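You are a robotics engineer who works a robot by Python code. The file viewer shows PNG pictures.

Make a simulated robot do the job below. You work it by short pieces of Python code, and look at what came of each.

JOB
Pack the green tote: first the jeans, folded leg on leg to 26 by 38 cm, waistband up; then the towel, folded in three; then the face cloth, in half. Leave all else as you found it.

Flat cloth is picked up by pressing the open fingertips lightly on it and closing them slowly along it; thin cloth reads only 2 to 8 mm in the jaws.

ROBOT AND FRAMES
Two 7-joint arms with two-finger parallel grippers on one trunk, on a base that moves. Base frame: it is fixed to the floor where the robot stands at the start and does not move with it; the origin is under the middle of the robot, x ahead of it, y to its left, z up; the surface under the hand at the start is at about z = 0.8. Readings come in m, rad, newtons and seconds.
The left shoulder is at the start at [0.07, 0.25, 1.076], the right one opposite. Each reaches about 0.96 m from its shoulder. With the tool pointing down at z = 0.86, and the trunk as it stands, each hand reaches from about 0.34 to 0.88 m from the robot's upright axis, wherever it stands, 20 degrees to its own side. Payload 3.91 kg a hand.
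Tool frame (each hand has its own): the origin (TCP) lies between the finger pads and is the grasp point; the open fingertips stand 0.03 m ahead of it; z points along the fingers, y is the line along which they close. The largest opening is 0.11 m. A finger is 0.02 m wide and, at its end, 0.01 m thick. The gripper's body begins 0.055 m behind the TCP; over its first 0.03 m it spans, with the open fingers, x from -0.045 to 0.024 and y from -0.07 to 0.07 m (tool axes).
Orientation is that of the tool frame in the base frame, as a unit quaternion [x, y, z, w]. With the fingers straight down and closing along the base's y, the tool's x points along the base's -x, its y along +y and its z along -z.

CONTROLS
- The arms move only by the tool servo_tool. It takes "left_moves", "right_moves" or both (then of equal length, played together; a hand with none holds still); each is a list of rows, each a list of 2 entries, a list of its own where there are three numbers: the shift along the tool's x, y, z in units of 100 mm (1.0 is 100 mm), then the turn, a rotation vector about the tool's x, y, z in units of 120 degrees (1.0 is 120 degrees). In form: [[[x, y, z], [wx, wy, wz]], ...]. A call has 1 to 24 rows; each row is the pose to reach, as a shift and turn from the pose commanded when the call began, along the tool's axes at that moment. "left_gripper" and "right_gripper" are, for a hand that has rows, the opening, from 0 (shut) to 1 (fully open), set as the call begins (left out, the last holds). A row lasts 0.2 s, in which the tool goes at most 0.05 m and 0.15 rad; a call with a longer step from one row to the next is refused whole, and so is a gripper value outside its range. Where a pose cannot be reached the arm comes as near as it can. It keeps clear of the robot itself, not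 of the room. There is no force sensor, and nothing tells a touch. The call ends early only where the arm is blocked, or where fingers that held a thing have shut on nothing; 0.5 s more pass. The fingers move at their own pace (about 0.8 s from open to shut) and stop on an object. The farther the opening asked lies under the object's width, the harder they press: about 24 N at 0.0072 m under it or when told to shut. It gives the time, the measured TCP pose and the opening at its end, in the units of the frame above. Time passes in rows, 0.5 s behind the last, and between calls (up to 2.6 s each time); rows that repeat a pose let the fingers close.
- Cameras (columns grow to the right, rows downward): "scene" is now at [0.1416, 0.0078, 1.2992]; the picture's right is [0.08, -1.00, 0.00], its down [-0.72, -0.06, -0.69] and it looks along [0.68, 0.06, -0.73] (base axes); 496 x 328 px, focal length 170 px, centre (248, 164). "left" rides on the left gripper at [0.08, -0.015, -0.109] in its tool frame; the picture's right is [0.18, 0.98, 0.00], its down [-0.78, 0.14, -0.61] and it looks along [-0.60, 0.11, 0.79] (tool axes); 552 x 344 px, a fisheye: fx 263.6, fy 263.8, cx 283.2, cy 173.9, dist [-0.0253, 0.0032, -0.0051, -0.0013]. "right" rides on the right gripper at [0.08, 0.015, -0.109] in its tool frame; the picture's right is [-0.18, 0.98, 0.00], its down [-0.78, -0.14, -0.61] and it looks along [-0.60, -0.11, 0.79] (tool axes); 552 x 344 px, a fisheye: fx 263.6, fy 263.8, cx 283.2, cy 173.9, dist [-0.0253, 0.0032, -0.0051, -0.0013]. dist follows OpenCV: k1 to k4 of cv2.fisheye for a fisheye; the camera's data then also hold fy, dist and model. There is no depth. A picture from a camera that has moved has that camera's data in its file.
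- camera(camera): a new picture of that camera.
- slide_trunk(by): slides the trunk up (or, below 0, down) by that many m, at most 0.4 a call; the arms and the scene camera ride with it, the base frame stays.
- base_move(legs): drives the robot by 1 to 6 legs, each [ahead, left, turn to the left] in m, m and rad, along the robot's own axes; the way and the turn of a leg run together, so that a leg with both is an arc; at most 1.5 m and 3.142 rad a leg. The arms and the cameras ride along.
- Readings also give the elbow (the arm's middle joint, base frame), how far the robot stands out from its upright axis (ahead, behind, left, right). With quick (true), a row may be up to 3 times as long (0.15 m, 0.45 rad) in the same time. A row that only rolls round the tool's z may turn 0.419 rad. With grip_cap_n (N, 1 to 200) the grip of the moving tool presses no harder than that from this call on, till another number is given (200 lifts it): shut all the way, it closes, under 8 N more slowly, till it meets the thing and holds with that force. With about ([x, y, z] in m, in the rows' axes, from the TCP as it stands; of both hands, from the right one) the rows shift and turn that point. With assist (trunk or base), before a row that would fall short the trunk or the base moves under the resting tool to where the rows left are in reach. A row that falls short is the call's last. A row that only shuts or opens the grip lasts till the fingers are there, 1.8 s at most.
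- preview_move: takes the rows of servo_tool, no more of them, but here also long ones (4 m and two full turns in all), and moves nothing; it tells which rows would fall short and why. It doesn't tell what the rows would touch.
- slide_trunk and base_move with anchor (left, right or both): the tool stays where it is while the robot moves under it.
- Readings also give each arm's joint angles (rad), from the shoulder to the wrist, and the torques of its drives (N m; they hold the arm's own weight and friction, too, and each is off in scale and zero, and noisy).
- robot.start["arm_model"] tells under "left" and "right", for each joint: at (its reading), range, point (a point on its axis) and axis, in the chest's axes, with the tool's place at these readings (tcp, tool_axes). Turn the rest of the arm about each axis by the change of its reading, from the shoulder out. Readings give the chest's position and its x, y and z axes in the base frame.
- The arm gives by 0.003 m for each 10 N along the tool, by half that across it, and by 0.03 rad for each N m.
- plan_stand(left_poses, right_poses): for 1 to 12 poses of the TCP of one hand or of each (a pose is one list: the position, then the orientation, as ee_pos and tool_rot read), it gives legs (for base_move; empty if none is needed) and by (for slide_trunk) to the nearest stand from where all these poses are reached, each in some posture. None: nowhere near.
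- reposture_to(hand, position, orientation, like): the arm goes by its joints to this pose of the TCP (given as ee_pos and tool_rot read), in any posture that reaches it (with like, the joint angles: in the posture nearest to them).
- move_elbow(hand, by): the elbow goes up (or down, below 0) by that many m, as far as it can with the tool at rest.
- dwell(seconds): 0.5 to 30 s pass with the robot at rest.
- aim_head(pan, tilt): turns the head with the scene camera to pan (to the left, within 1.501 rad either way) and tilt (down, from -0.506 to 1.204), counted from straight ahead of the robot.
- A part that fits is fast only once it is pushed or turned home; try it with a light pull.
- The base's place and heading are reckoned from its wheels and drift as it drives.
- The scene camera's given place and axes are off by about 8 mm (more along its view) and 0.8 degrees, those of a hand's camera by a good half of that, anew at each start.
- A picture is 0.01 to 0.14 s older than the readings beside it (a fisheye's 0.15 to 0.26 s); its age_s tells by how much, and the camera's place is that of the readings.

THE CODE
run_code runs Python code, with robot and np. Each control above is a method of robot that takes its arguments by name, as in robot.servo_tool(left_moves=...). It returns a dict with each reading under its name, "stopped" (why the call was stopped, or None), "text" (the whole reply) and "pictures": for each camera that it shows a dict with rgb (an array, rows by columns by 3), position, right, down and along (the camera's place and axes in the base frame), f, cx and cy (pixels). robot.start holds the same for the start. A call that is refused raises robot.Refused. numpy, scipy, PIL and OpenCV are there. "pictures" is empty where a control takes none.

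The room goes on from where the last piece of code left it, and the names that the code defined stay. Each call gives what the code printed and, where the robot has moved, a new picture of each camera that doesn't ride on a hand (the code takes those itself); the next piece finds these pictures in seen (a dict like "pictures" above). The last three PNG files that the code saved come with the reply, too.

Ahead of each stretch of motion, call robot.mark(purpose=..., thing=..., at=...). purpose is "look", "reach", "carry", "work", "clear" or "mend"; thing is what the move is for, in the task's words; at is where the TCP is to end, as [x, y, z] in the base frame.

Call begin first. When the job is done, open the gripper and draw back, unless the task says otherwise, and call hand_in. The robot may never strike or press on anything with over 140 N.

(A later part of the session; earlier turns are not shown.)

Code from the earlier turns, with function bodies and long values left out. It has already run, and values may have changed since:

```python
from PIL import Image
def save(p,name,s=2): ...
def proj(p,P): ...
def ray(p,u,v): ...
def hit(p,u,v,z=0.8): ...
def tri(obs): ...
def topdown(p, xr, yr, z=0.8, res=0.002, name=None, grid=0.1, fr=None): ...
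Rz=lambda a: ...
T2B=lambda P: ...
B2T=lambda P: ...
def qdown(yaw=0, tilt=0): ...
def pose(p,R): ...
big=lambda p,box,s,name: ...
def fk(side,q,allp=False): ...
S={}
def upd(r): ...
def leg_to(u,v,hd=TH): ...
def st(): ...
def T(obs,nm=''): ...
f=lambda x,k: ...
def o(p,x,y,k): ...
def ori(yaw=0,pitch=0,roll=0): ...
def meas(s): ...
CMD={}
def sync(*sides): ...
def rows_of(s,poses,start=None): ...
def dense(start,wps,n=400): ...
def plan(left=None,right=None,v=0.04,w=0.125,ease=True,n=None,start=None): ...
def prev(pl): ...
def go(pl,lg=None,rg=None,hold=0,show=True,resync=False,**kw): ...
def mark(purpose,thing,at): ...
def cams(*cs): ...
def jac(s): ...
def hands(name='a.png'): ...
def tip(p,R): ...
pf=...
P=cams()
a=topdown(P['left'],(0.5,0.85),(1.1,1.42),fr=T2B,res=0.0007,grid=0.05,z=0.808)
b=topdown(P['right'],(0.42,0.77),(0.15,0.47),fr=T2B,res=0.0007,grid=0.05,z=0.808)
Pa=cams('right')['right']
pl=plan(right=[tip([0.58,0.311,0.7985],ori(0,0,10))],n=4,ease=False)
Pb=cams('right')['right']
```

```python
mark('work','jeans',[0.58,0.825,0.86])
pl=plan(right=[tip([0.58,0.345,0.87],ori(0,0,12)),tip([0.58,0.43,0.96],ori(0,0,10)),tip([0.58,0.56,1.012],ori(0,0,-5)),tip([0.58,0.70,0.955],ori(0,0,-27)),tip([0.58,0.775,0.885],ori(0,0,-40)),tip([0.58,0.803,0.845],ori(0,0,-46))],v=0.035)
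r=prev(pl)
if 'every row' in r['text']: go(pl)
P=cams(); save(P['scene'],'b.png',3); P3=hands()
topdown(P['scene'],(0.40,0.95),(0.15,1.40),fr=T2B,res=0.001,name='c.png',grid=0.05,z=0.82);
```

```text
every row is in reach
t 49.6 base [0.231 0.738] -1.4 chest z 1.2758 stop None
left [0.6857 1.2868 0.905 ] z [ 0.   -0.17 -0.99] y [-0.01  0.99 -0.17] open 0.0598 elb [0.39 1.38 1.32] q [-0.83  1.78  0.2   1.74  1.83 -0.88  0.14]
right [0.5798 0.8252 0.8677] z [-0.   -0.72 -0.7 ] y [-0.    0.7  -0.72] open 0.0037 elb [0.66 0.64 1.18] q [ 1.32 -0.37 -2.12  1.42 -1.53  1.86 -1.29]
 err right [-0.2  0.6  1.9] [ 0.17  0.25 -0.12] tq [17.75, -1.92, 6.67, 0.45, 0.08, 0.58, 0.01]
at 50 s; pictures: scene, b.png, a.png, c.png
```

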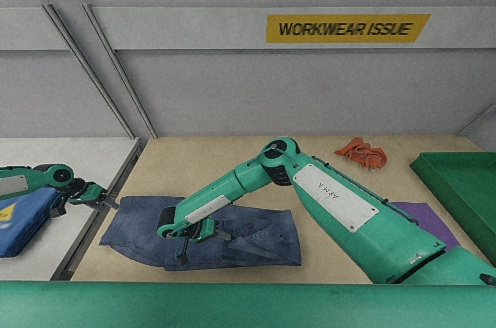

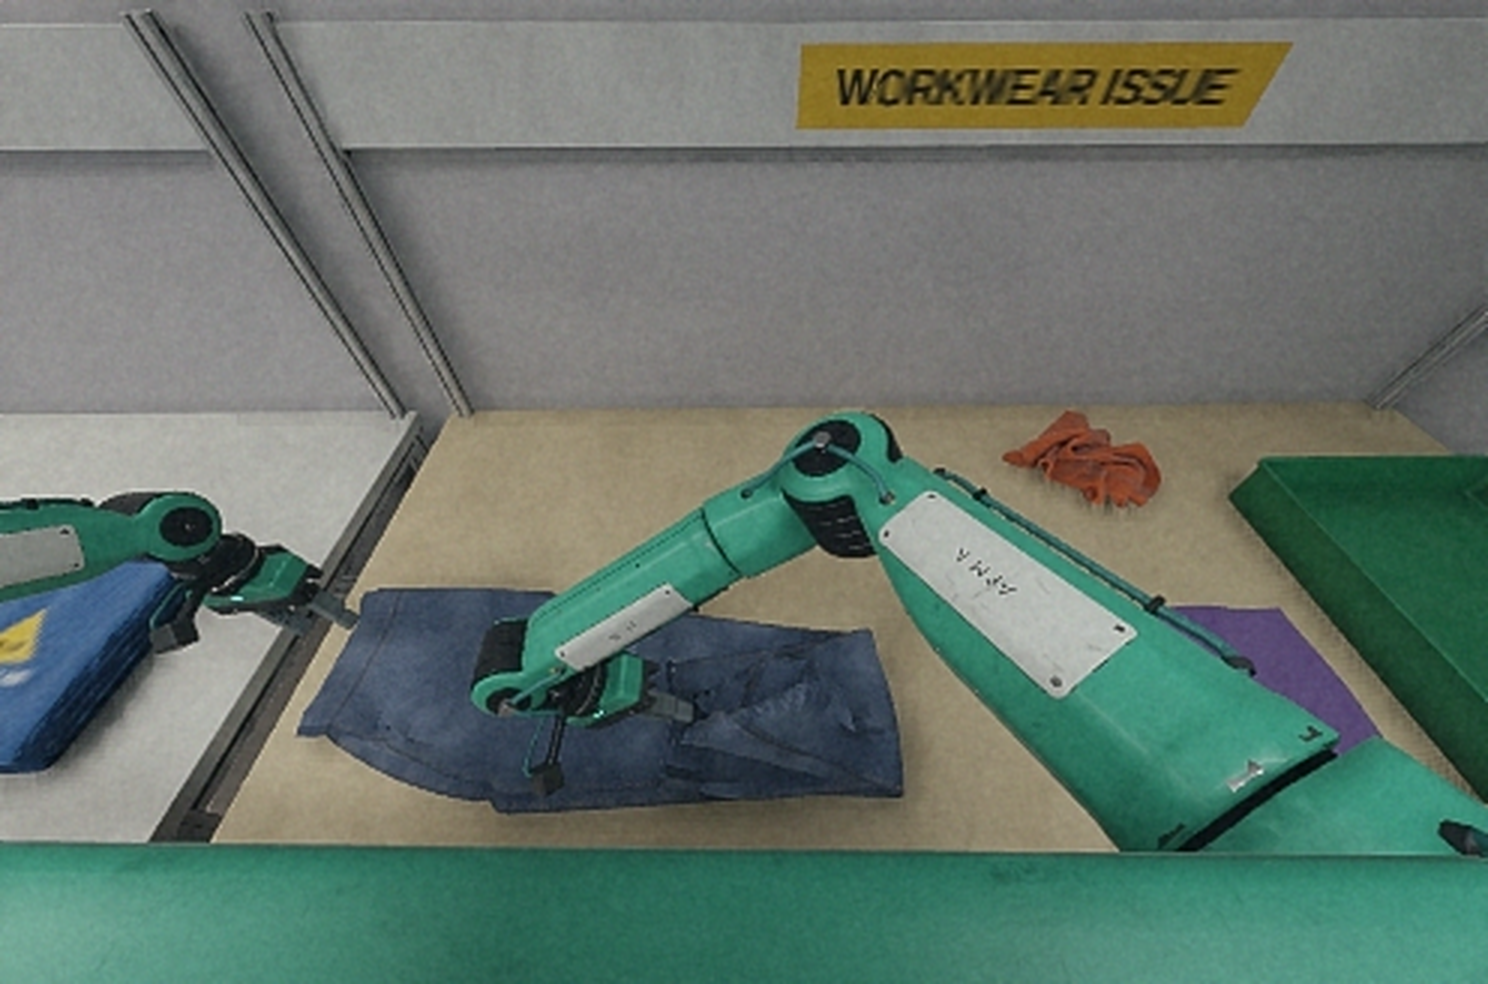

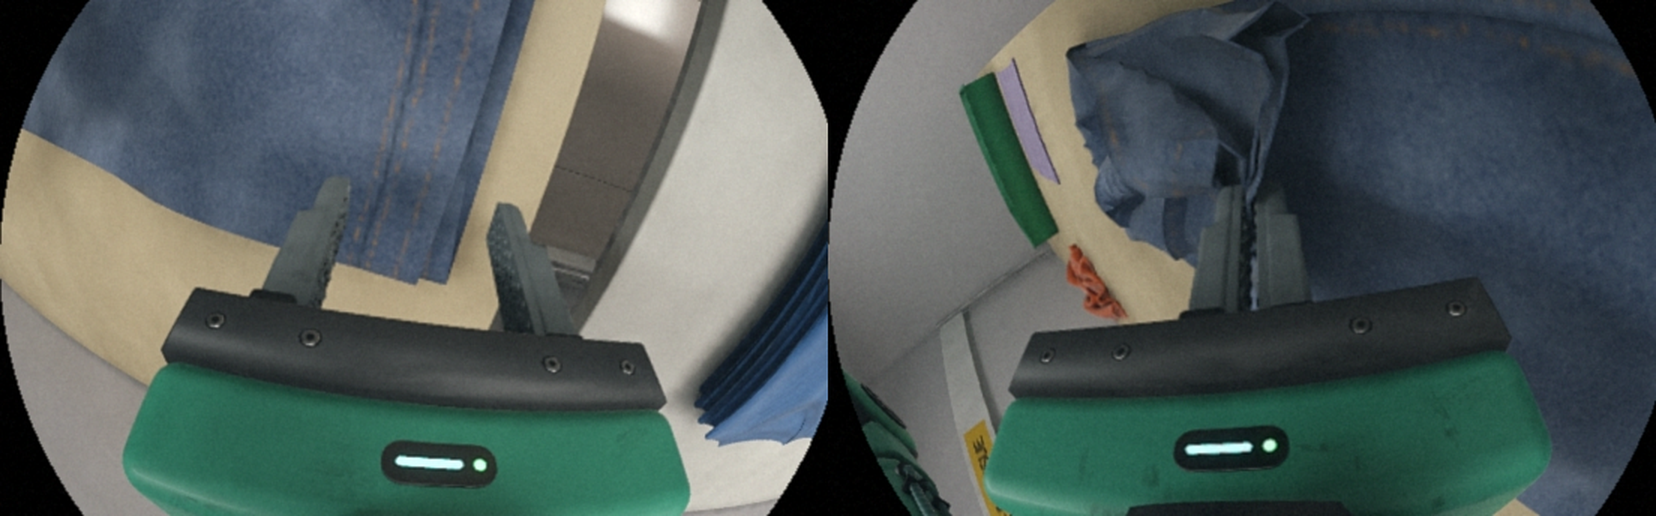

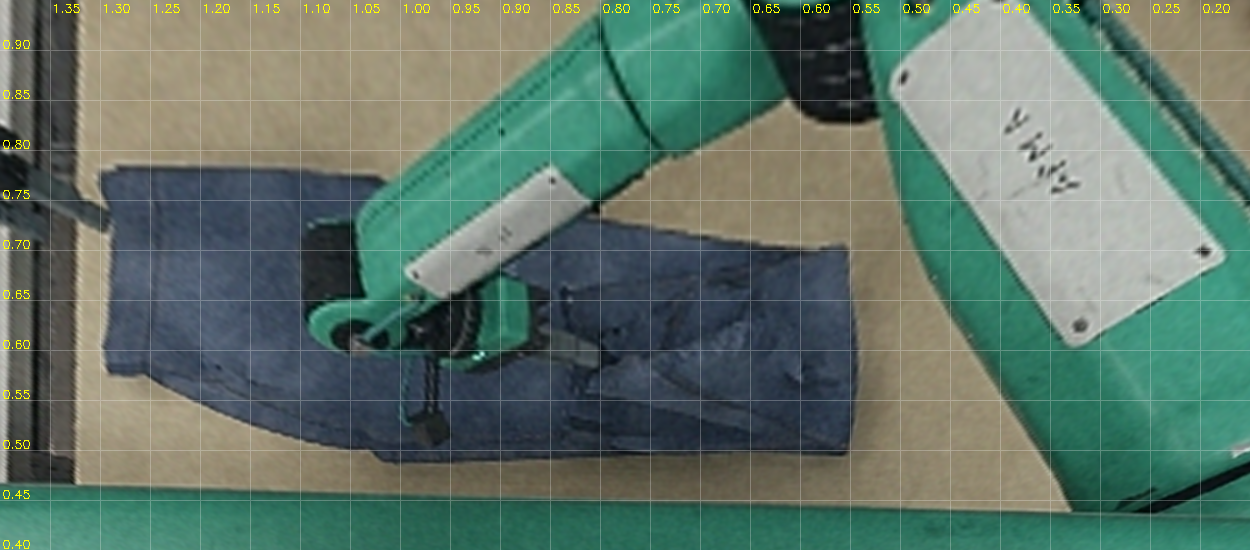

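```python
def avg(c,n=6):
    ps=[robot.camera(camera=c)['pictures'][c] for _ in range(n)]
    p=dict(ps[-1]); p['rgb']=np.mean([q['rgb'].astype(float) for q in ps],0).round().astype(np.uint8); return p
def zoom(p,box,s,name,gain=1.0):
    im=np.clip(p['rgb'].astype(float)*gain,0,255).astype(np.uint8)
    Image.fromarray(im).crop(box).resize(((box[2]-box[0])*s,(box[3]-box[1])*s),Image.BICUBIC).save(name)
ps=avg('scene'); pr=avg('right')
zoom(ps,(190,195,315,280),10,'a.png',2.0)
zoom(pr,(130,0,370,200),5,'b.png',2.0)
```

```text
at 50 s; pictures: a.png, b.png
```

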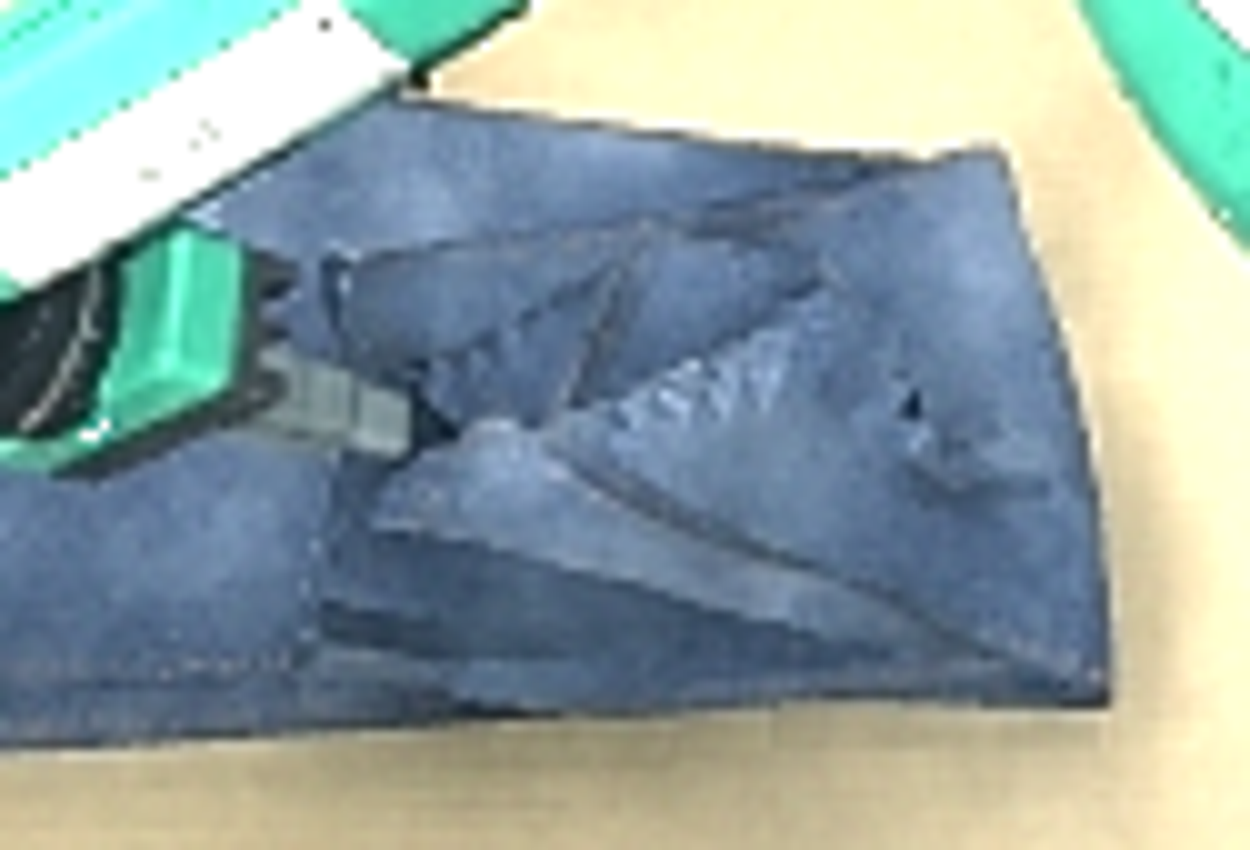

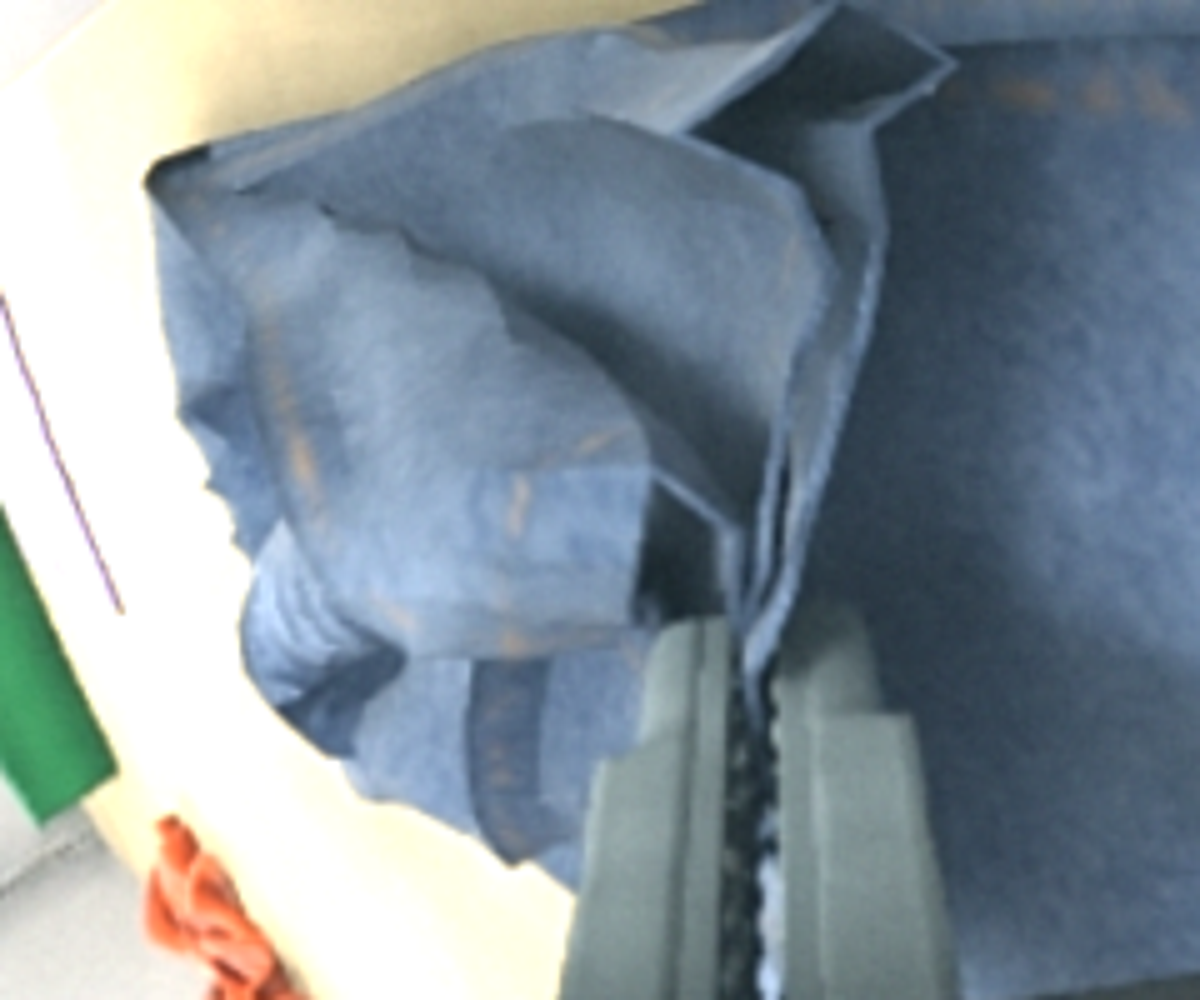

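```python
mark('clear','jeans',[0.60,0.80,0.99])
pl=plan(right=[tip([0.58,0.835,0.862],ori(0,0,-44)),tip([0.58,0.85,0.92],ori(0,0,-25)),tip([0.60,0.78,0.96],ori(0,0,0))],v=0.03)
pl={s:[CMD[s]]*2+p for s,p in pl.items()}
r=prev(pl)
if 'every row' in r['text']: go(pl,rg=0.035,resync=True)
ps=avg('scene'); pr=avg('right')
zoom(ps,(190,195,315,280),10,'a.png',2.0)
zoom(pr,(0,0,552,344),2,'b.png',1.5)
```

```text
every row is in reach
t 53.5 base [0.231 0.738] -1.4 chest z 1.2756 stop None
left [0.6856 1.2872 0.9048] z [ 0.   -0.17 -0.99] y [-0.01  0.99 -0.17] open 0.0598 elb [0.39 1.38 1.32] q [-0.83  1.78  0.2   1.73  1.84 -0.88  0.14]
right [0.599  0.7797 0.9913] z [ 0.  0. -1.] y [-0.  1.  0.] open 0.035 elb [0.69 0.42 1.24] q [ 1.49  0.19 -1.77  2.09 -1.76  1.42 -1.25]
 err right [-1.  -0.3  1.3] [ 0.15 -0.21  0.19] tq [18.99, 1.7, 7.0, 0.93, -0.25, -0.2, -0.02]
at 54 s; pictures: scene, a.png, b.png
```

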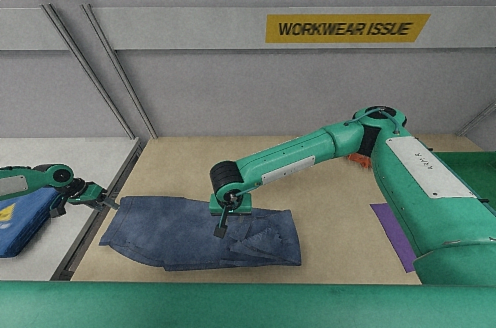

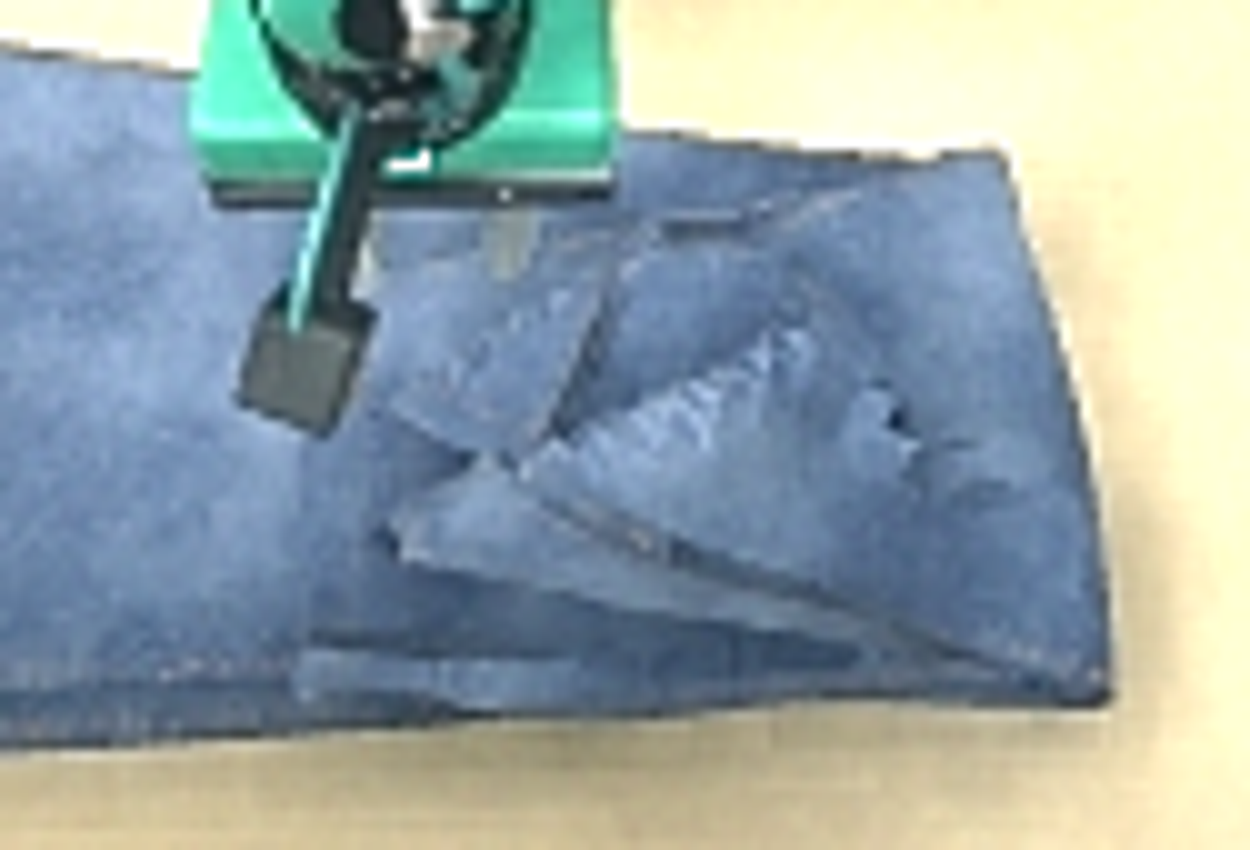

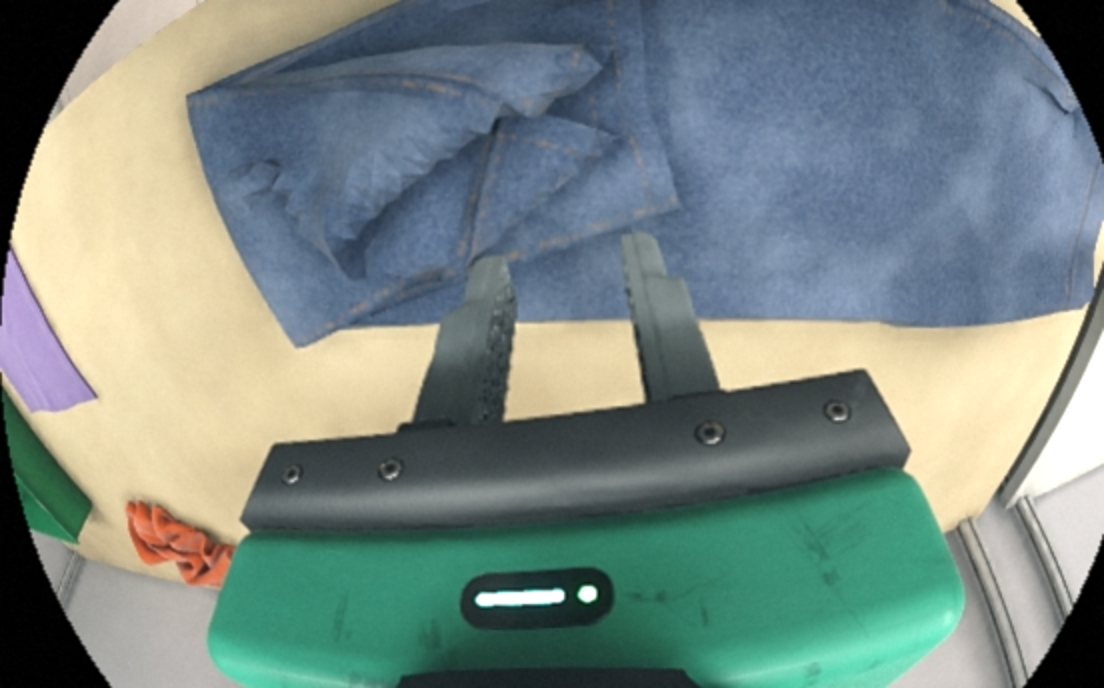

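```python
def enh(p,g=1.7):
    q=dict(p); q['rgb']=np.clip(p['rgb'].astype(float)*g,0,255).astype(np.uint8); return q
zoom(pr,(80,0,360,190),5,'a.png',1.8)
a=topdown(enh(pr),(0.45,0.76),(0.5,0.92),fr=T2B,res=0.0005,grid=0.05,z=0.83)
b=topdown(enh(ps,2),(0.45,0.76),(0.5,0.92),fr=T2B,res=0.0005,grid=0.05,z=0.83)
Image.fromarray(np.hstack([a,b])).save('b.png')
def zs(x,y): return (ps,190+f(x,10),195+f(y,10))
T([zs(518,474),o(pr,499,116,2)],'seam end outer')
T([zs(392,405),o(pr,617,139,2)],'tip far')
T([zs(392,520),o(pr,602,66,2)],'tip near')
T([zs(618,240),o(pr,467,262,2)],'inseam kink')
T([zs(1110,708),o(pr,188,95,2)],'crease near')
T([zs(1003,148),o(pr,302,347,2)],'crease far')
T([zs(800,335),o(pr,335,235,2)],'bulge')
```

```text
seam end outer [0.5635 0.7571 0.8669] [array([ 0.2, -0.5]), array([ 0.6, -1.9])]
tip far [0.593  0.8065 0.8441] [array([-0.2,  0.3]), array([-0.7,  1. ])]
tip near [0.5548 0.8049 0.8392] [array([-0.3,  0.1]), array([-0.9,  0.5])]
inseam kink [0.6477 0.7187 0.8525] [array([0.3, 1.2]), array([1.6, 3.8])]
crease near [0.4969 0.5501 0.8079] [array([-0.,  0.]), array([-0. ,  0.1])]
crease far [0.7133 0.547  0.8002] [array([0. , 0.1]), array([0.2, 0.3])]
bulge [0.6087 0.6534 0.861 ] [array([0. , 0.6]), array([0.4, 1.8])]
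at 54 s; pictures: a.png, b.png
```

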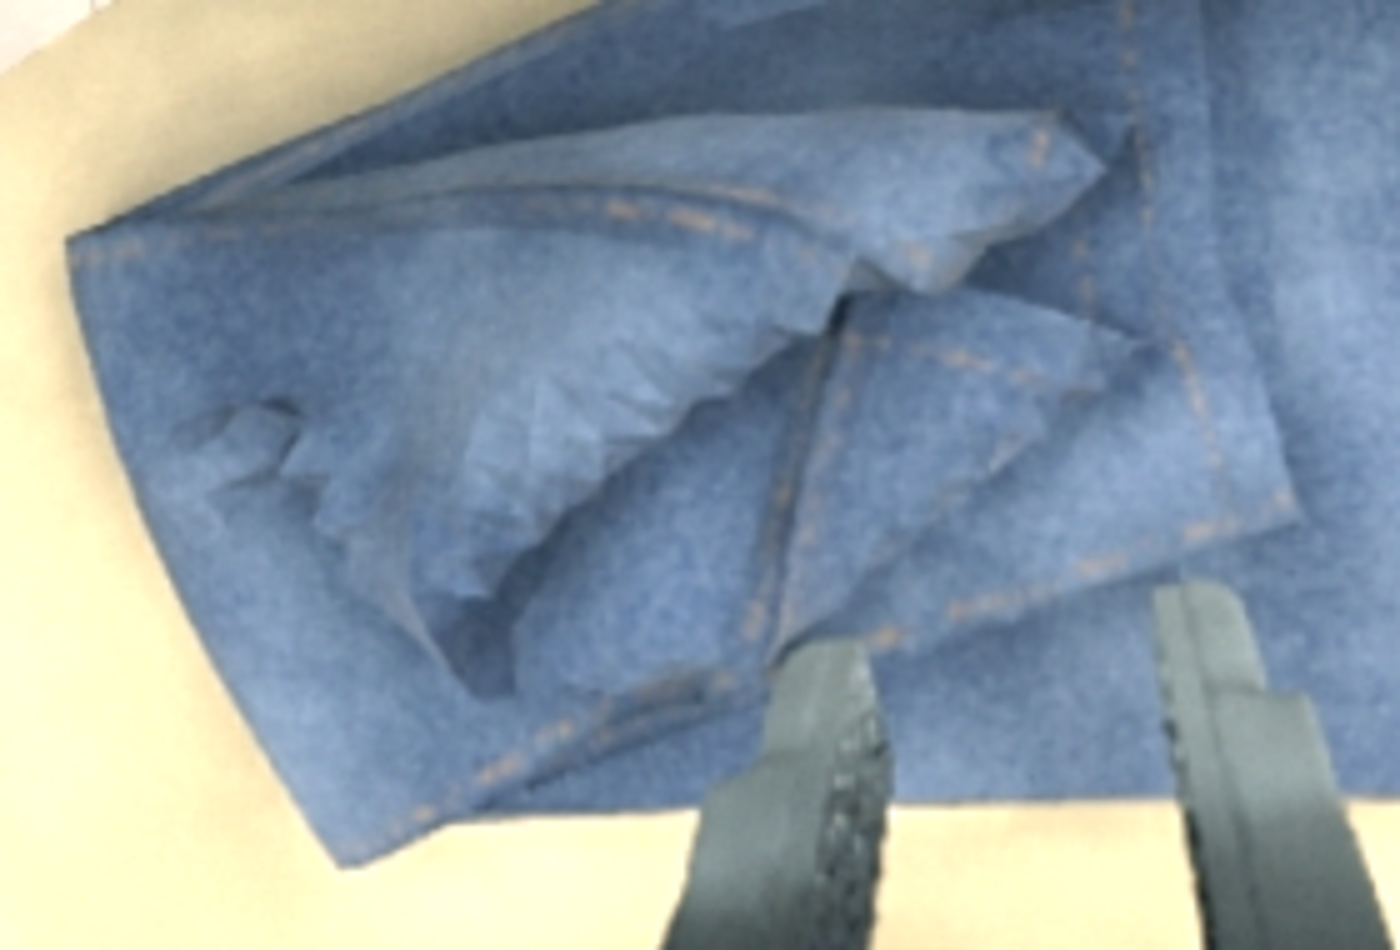

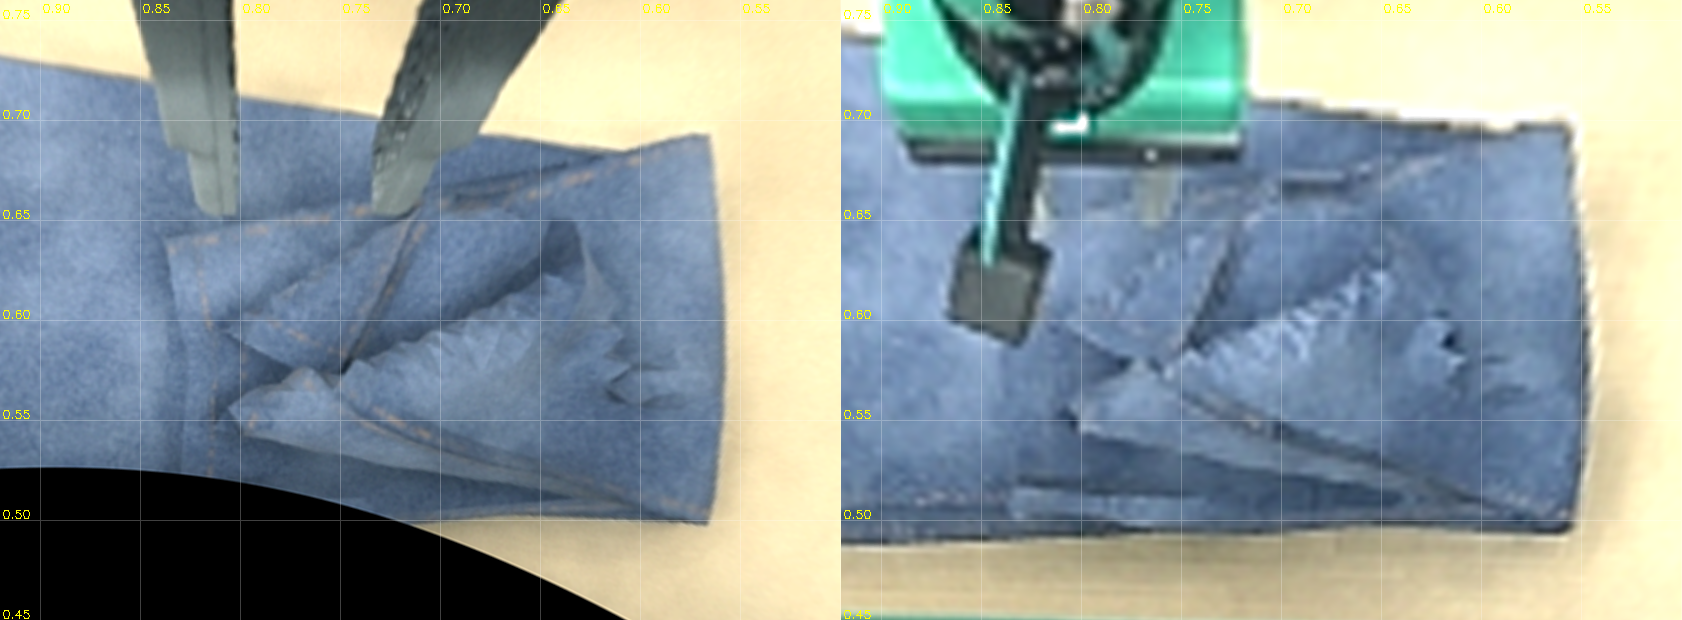

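```python
mark('mend','jeans',[0.552,0.738,0.92])
pl=plan(right=[tip([0.553,0.74,0.895],ori(-110))],v=0.03,w=0.14)
r=prev(pl)
if 'every row' in r['text']: go(pl,rg=0.036,resync=True)
pr2=avg('right',4)
zoom(pr2,(100,0,460,230),4,'a.png',1.8)
topdown(enh(pr2),(0.45,0.76),(0.5,0.92),fr=T2B,res=0.0005,grid=0.05,z=0.855,name='b.png');
```

```text
every row is in reach
t 56.9 base [0.231 0.738] -1.4 chest z 1.2756 stop None
left [0.6855 1.2872 0.9048] z [ 0.   -0.17 -0.99] y [-0.01  0.99 -0.17] open 0.0598 elb [0.39 1.38 1.32] q [-0.83  1.78  0.2   1.73  1.84 -0.88  0.14]
right [0.5531 0.7401 0.9252] z [-0.01 -0.   -1.  ] y [ 0.94 -0.35 -0.  ] open 0.035 elb [0.66 0.38 1.12] q [ 1.18  0.3  -1.73  2.19 -2.03  1.57  0.69]
 err right [0.1 0.1 0.2] [-0.16  0.32 -0.31] tq [17.63, 0.78, 6.12, 2.61, -0.22, -0.16, -0.05]
at 57 s; pictures: scene, a.png, b.png
```

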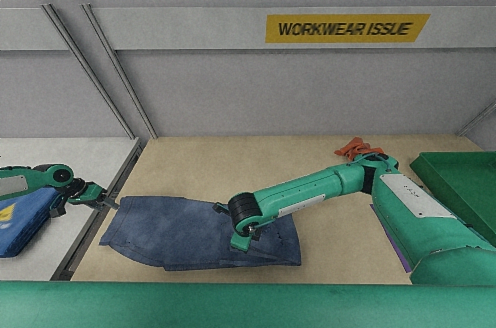

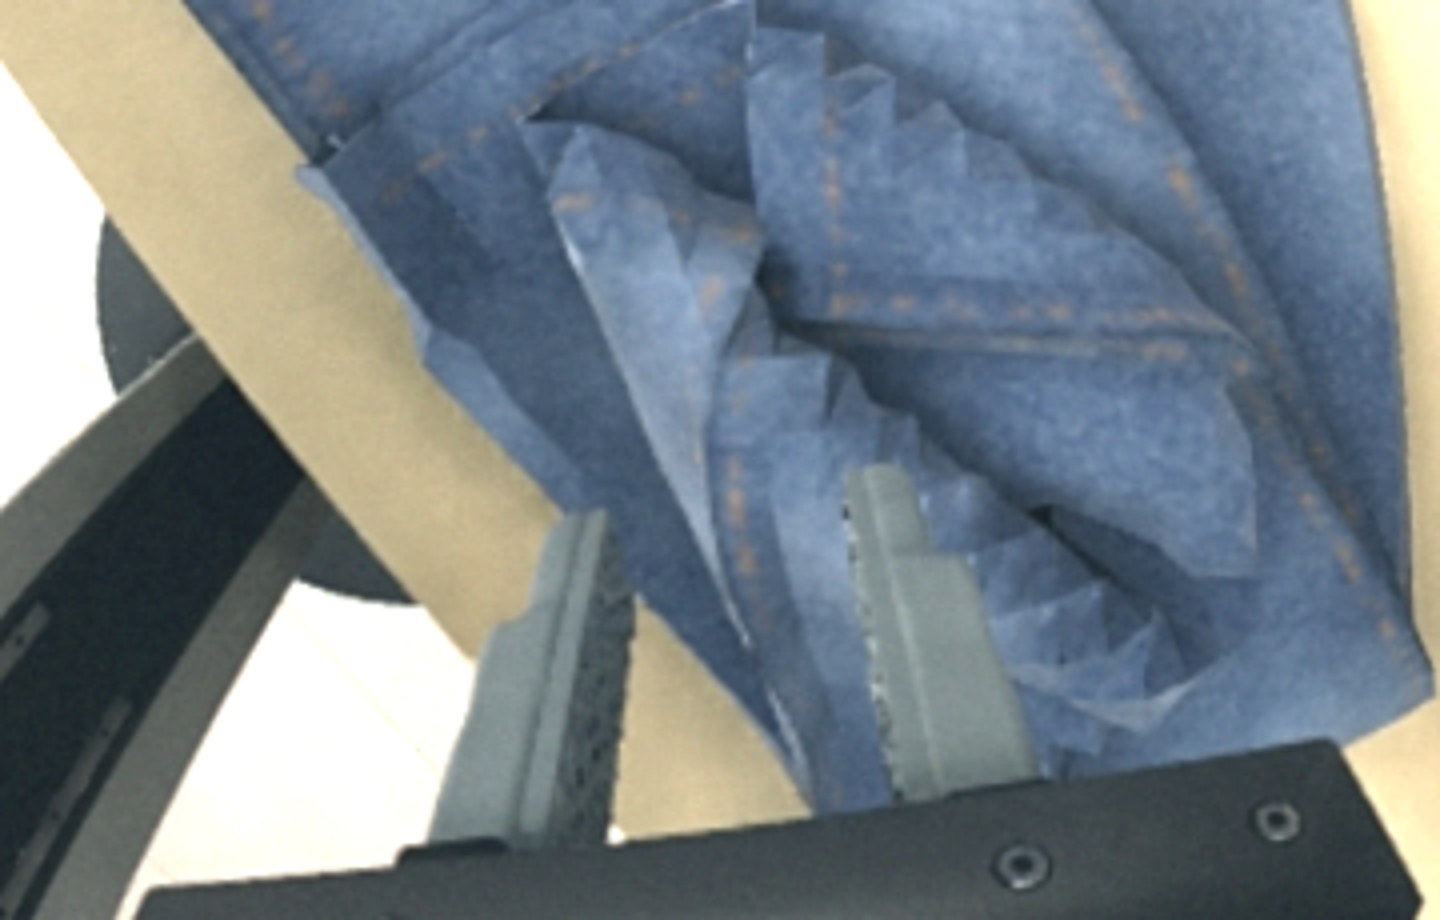

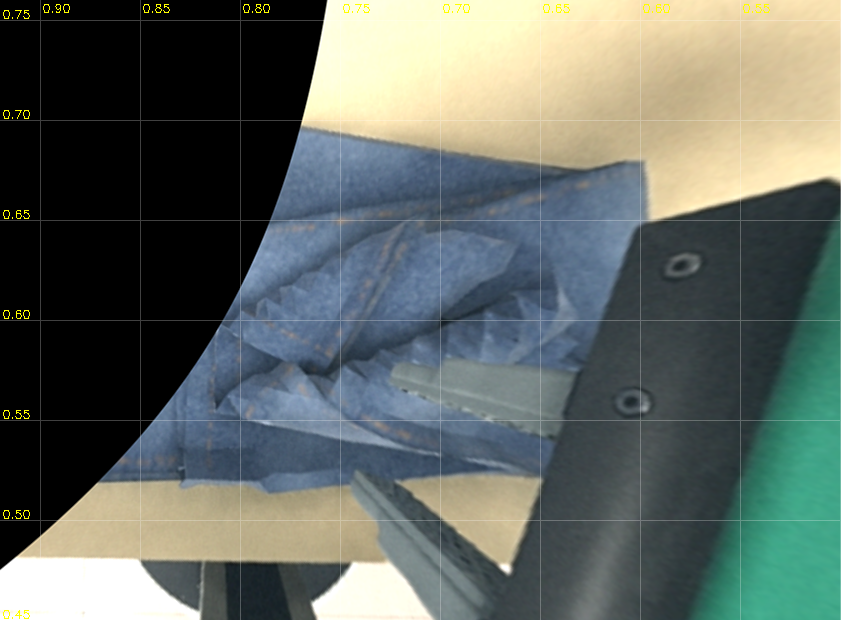

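```python
z1=lambda x,y:(pr,80+f(x,5),f(y,5)); z2=lambda x,y:(pr2,100+f(x,4),f(y,4))
T([z1(705,220),z2(735,490)],'outseam dash')
T([z1(1040,145),z2(572,203)],'near tip stitch')
T([z1(850,342),z2(838,303)],'inseam junction')
T([z1(1148,345),z2(750,5)],'far tip')
T([z1(772,662),z2(1235,345)],'kink')
T([z1(930,293),z2(762,235)],'near flap top')
T([z1(855,262),z2(748,290)],'outseam end')
T([z1(1100,553),z2(1120,95)],'upper leg inseam dash')
T([z1(345,868),z2(1432,695)],'crease far');
```

```text
outseam dash [0.5478 0.7303 0.8503] [array([ 0.3, -0.2]), array([0.4, 0.3])]
near tip stitch [0.5489 0.7938 0.8342] [array([-0.4,  0.2]), array([-0.4, -0.3])]
inseam junction [0.5823 0.7493 0.8351] [array([ 0.4, -0.2]), array([0.4, 0.3])]
far tip [0.5973 0.8093 0.8241] [array([-0.1,  0.1]), array([-0.1, -0.1])]
kink [0.6466 0.7167 0.8538] [array([-1.3,  2.5]), array([-3.6, -1.7])]
near flap top [0.5761 0.7674 0.8307] [array([ 0.7, -0.4]), array([0.8, 0.6])]
outseam end [0.5672 0.7544 0.8216] [array([ 2.4, -1.4]), array([2.6, 2.4])]
upper leg inseam dash [0.6253 0.7852 0.8915] [array([-6.2, 12.4]), array([-22.6,  -6.1])]
crease far [0.6903 0.5705 0.8319] [array([ 0.2, -0.7]), array([0.8, 0.4])]
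at 57 s; pictures: none, as the robot has not moved
```

```python
mark('mend','jeans',[0.549,0.738,0.864])
go(plan(right=[tip([0.549,0.738,0.834],ori(-110))],v=0.025),show=False)
go({'right':[CMD['right']]},rg=0,grip_cap_n=30)
pa=cams('right')['right']
mark('mend','jeans',[0.485,0.77,0.87])
pl=plan(right=[tip([0.54,0.748,0.868],ori(-106,4)),tip([0.512,0.764,0.865],ori(-98,14)),tip([0.494,0.77,0.838],ori(-92,22))],v=0.02)
r=prev(pl)
if 'every row' in r['text'] and S['right_opening']>0.001: go(pl)
pb=avg('right',3); ps=avg('scene',3)
Image.fromarray(np.hstack([enh(pa,1.5)['rgb'],enh(pb,1.5)['rgb']])).resize((1656,516),Image.LANCZOS).save('a.png')
zoom(ps,(190,195,315,280),8,'b.png',2.0)
```

```text
t 58.8 base [0.231 0.738] -1.4 chest z 1.2756 stop None
left [0.6856 1.2872 0.9048] z [ 0.   -0.17 -0.99] y [-0.01  0.99 -0.17] open 0.0598 elb [0.39 1.38 1.32] q [-0.83  1.78  0.2   1.73  1.84 -0.88  0.14]
right [0.5491 0.7379 0.8642] z [ 0.  0. -1.] y [ 0.94 -0.34  0.  ] open 0.0031 elb [0.64 0.38 1.09] q [ 1.1   0.3  -1.82  2.12 -2.17  1.49  0.65]
 err right [ 0.1 -0.1  0.2] [ 0.   -0.16  0.31] tq [16.65, 0.37, 5.97, 4.36, -0.21, -0.21, 0.03]
right hand would fall short: row 7 (row 7: the arm would meet the robot's body; short by 0.012 m and 0.052 rad; the last pose is in reach with the trunk moved by 0.05 m; with assist the robot looks for a place from which the rows are in reach)
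at 59 s; pictures: scene, a.png, b.png
```

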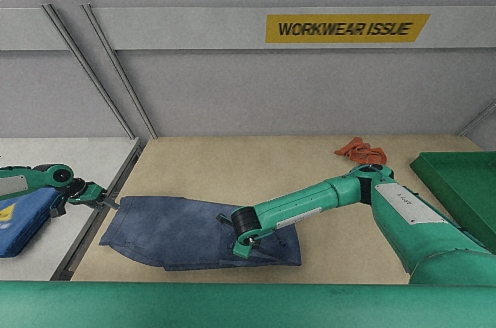

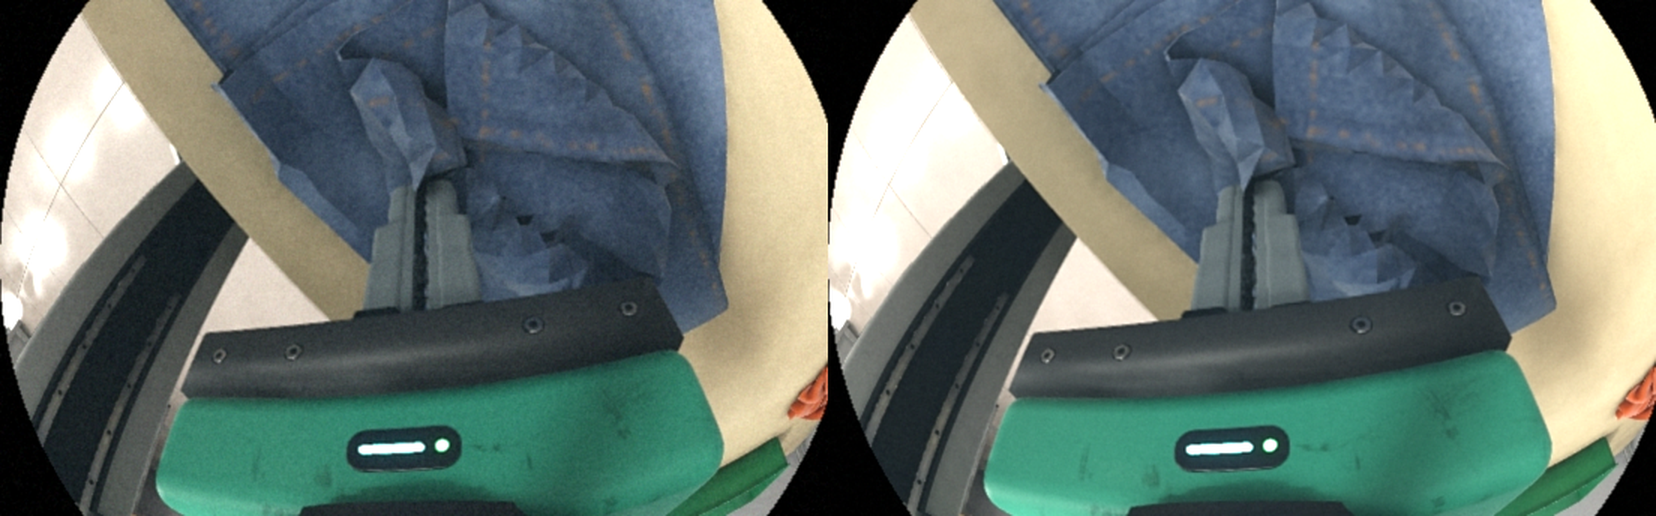

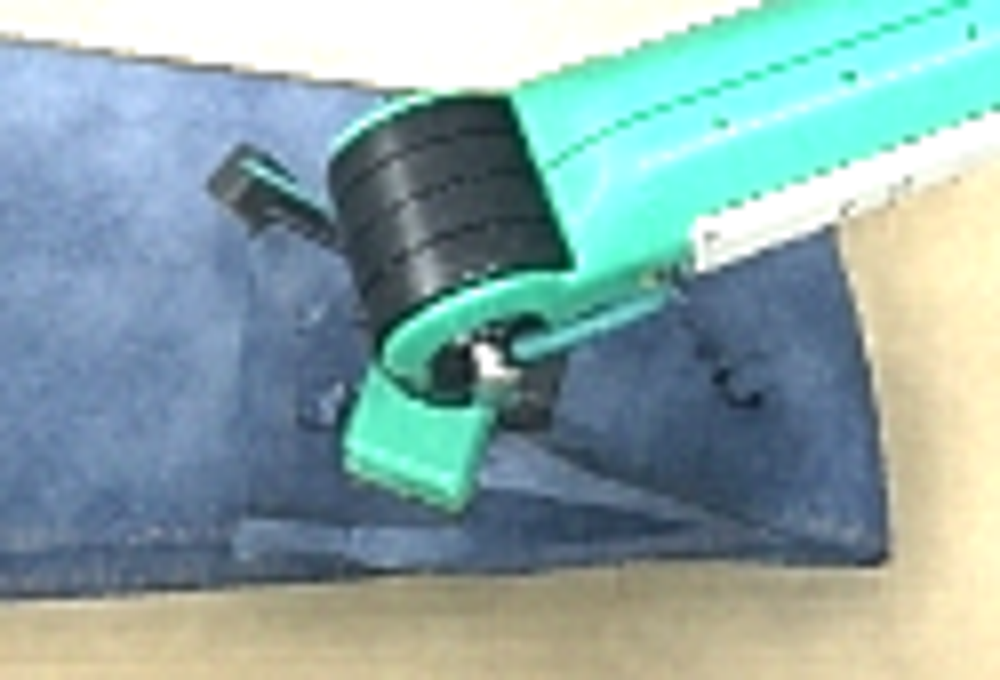

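```python
pl=plan(right=[tip([0.54,0.748,0.868],ori(-106,3)),tip([0.512,0.764,0.865],ori(-98,8)),tip([0.492,0.77,0.838],ori(-92,12))],v=0.02)
r=prev(pl)
if 'every row' in r['text']: go(pl)
pb=avg('right',3); ps=avg('scene',3)
zoom(pb,(0,0,552,344),2,'a.png',1.6)
zoom(ps,(190,195,315,280),8,'b.png',2.0)
```

```text
every row is in reach
t 60.7 base [0.231 0.738] -1.4 chest z 1.2746 stop None
left [0.6855 1.2871 0.9048] z [ 0.   -0.17 -0.99] y [-0.01  0.99 -0.17] open 0.0598 elb [0.39 1.38 1.32] q [-0.83  1.78  0.2   1.73  1.84 -0.88  0.14]
right [0.4856 0.7692 0.8677] z [ 0.21  0.   -0.98] y [ 0.98 -0.03  0.21] open 0.0027 elb [0.65 0.47 1.09] q [ 1.12  0.08 -2.    2.21 -2.38  1.63  0.69]
 err right [-0.2 -0.8  0.4] [ 0.2  -0.37  0.3 ] tq [15.18, -0.47, 5.09, 4.3, -0.3, -0.26, -0.05]
at 61 s; pictures: scene, a.png, b.png
```

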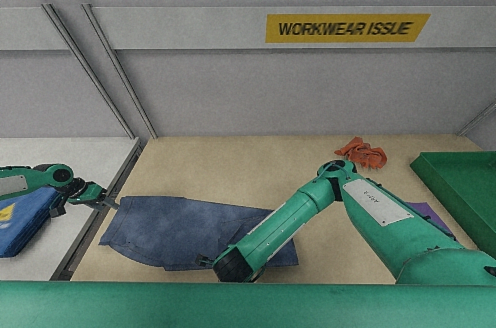

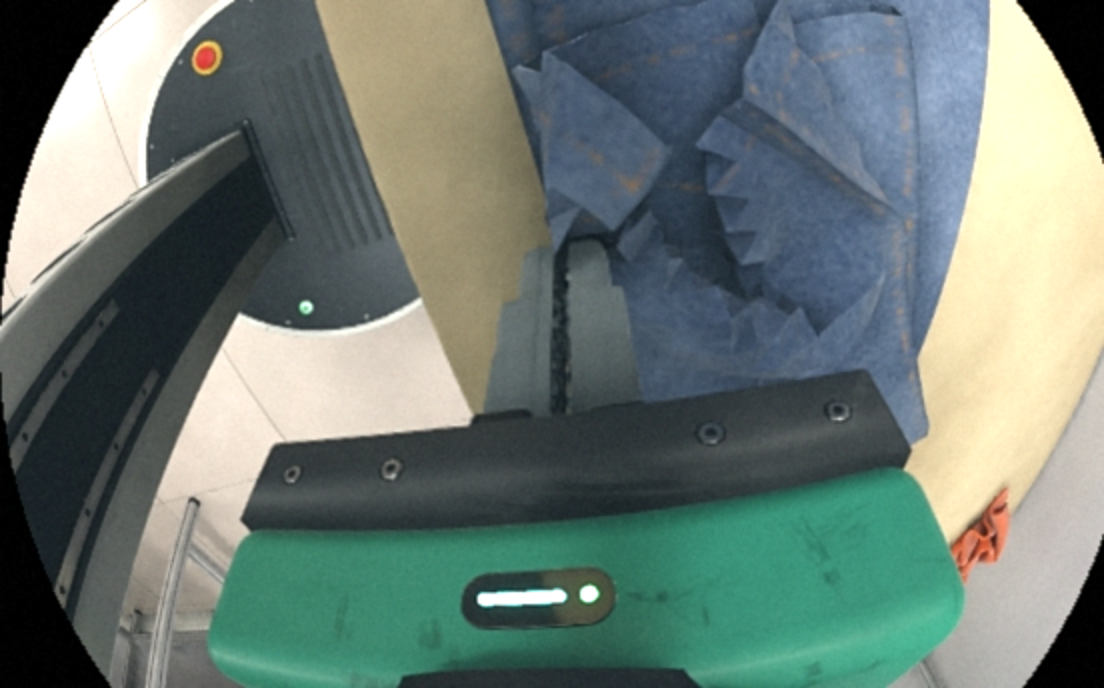

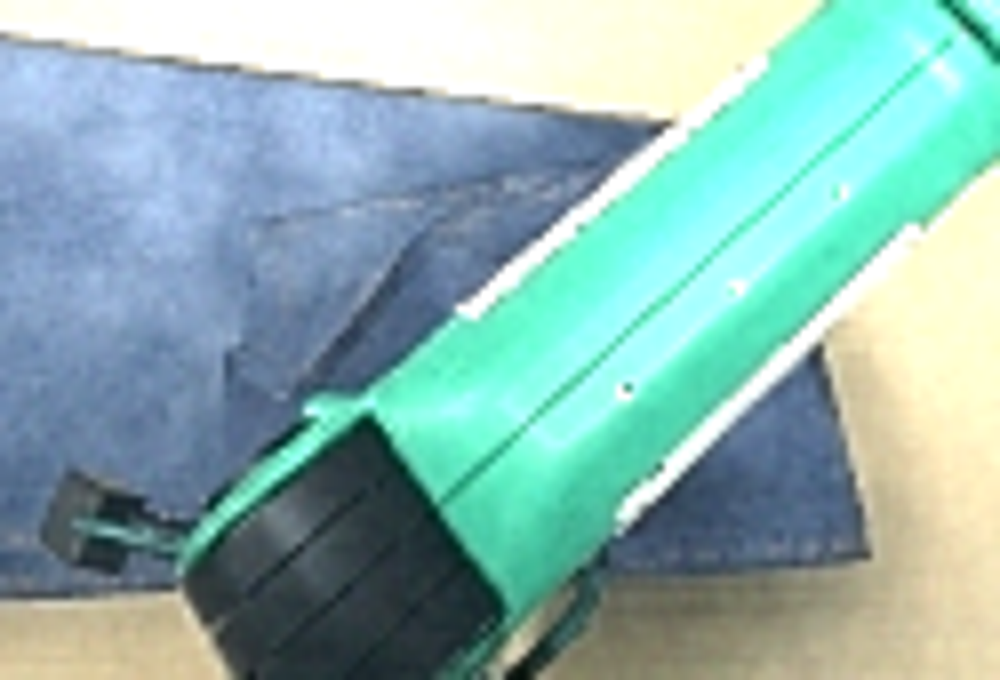

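```python
a=topdown(enh(pb),(0.45,0.76),(0.5,0.92),fr=T2B,res=0.0005,grid=0.05,z=0.84)
b=topdown(enh(ps,2),(0.45,0.76),(0.5,0.92),fr=T2B,res=0.0005,grid=0.05,z=0.84)
Image.fromarray(np.hstack([a,b])).save('b.png')
zoom(pb,(230,0,480,200),5,'a.png',1.7)
```

```text
at 61 s; pictures: b.png, a.png
```

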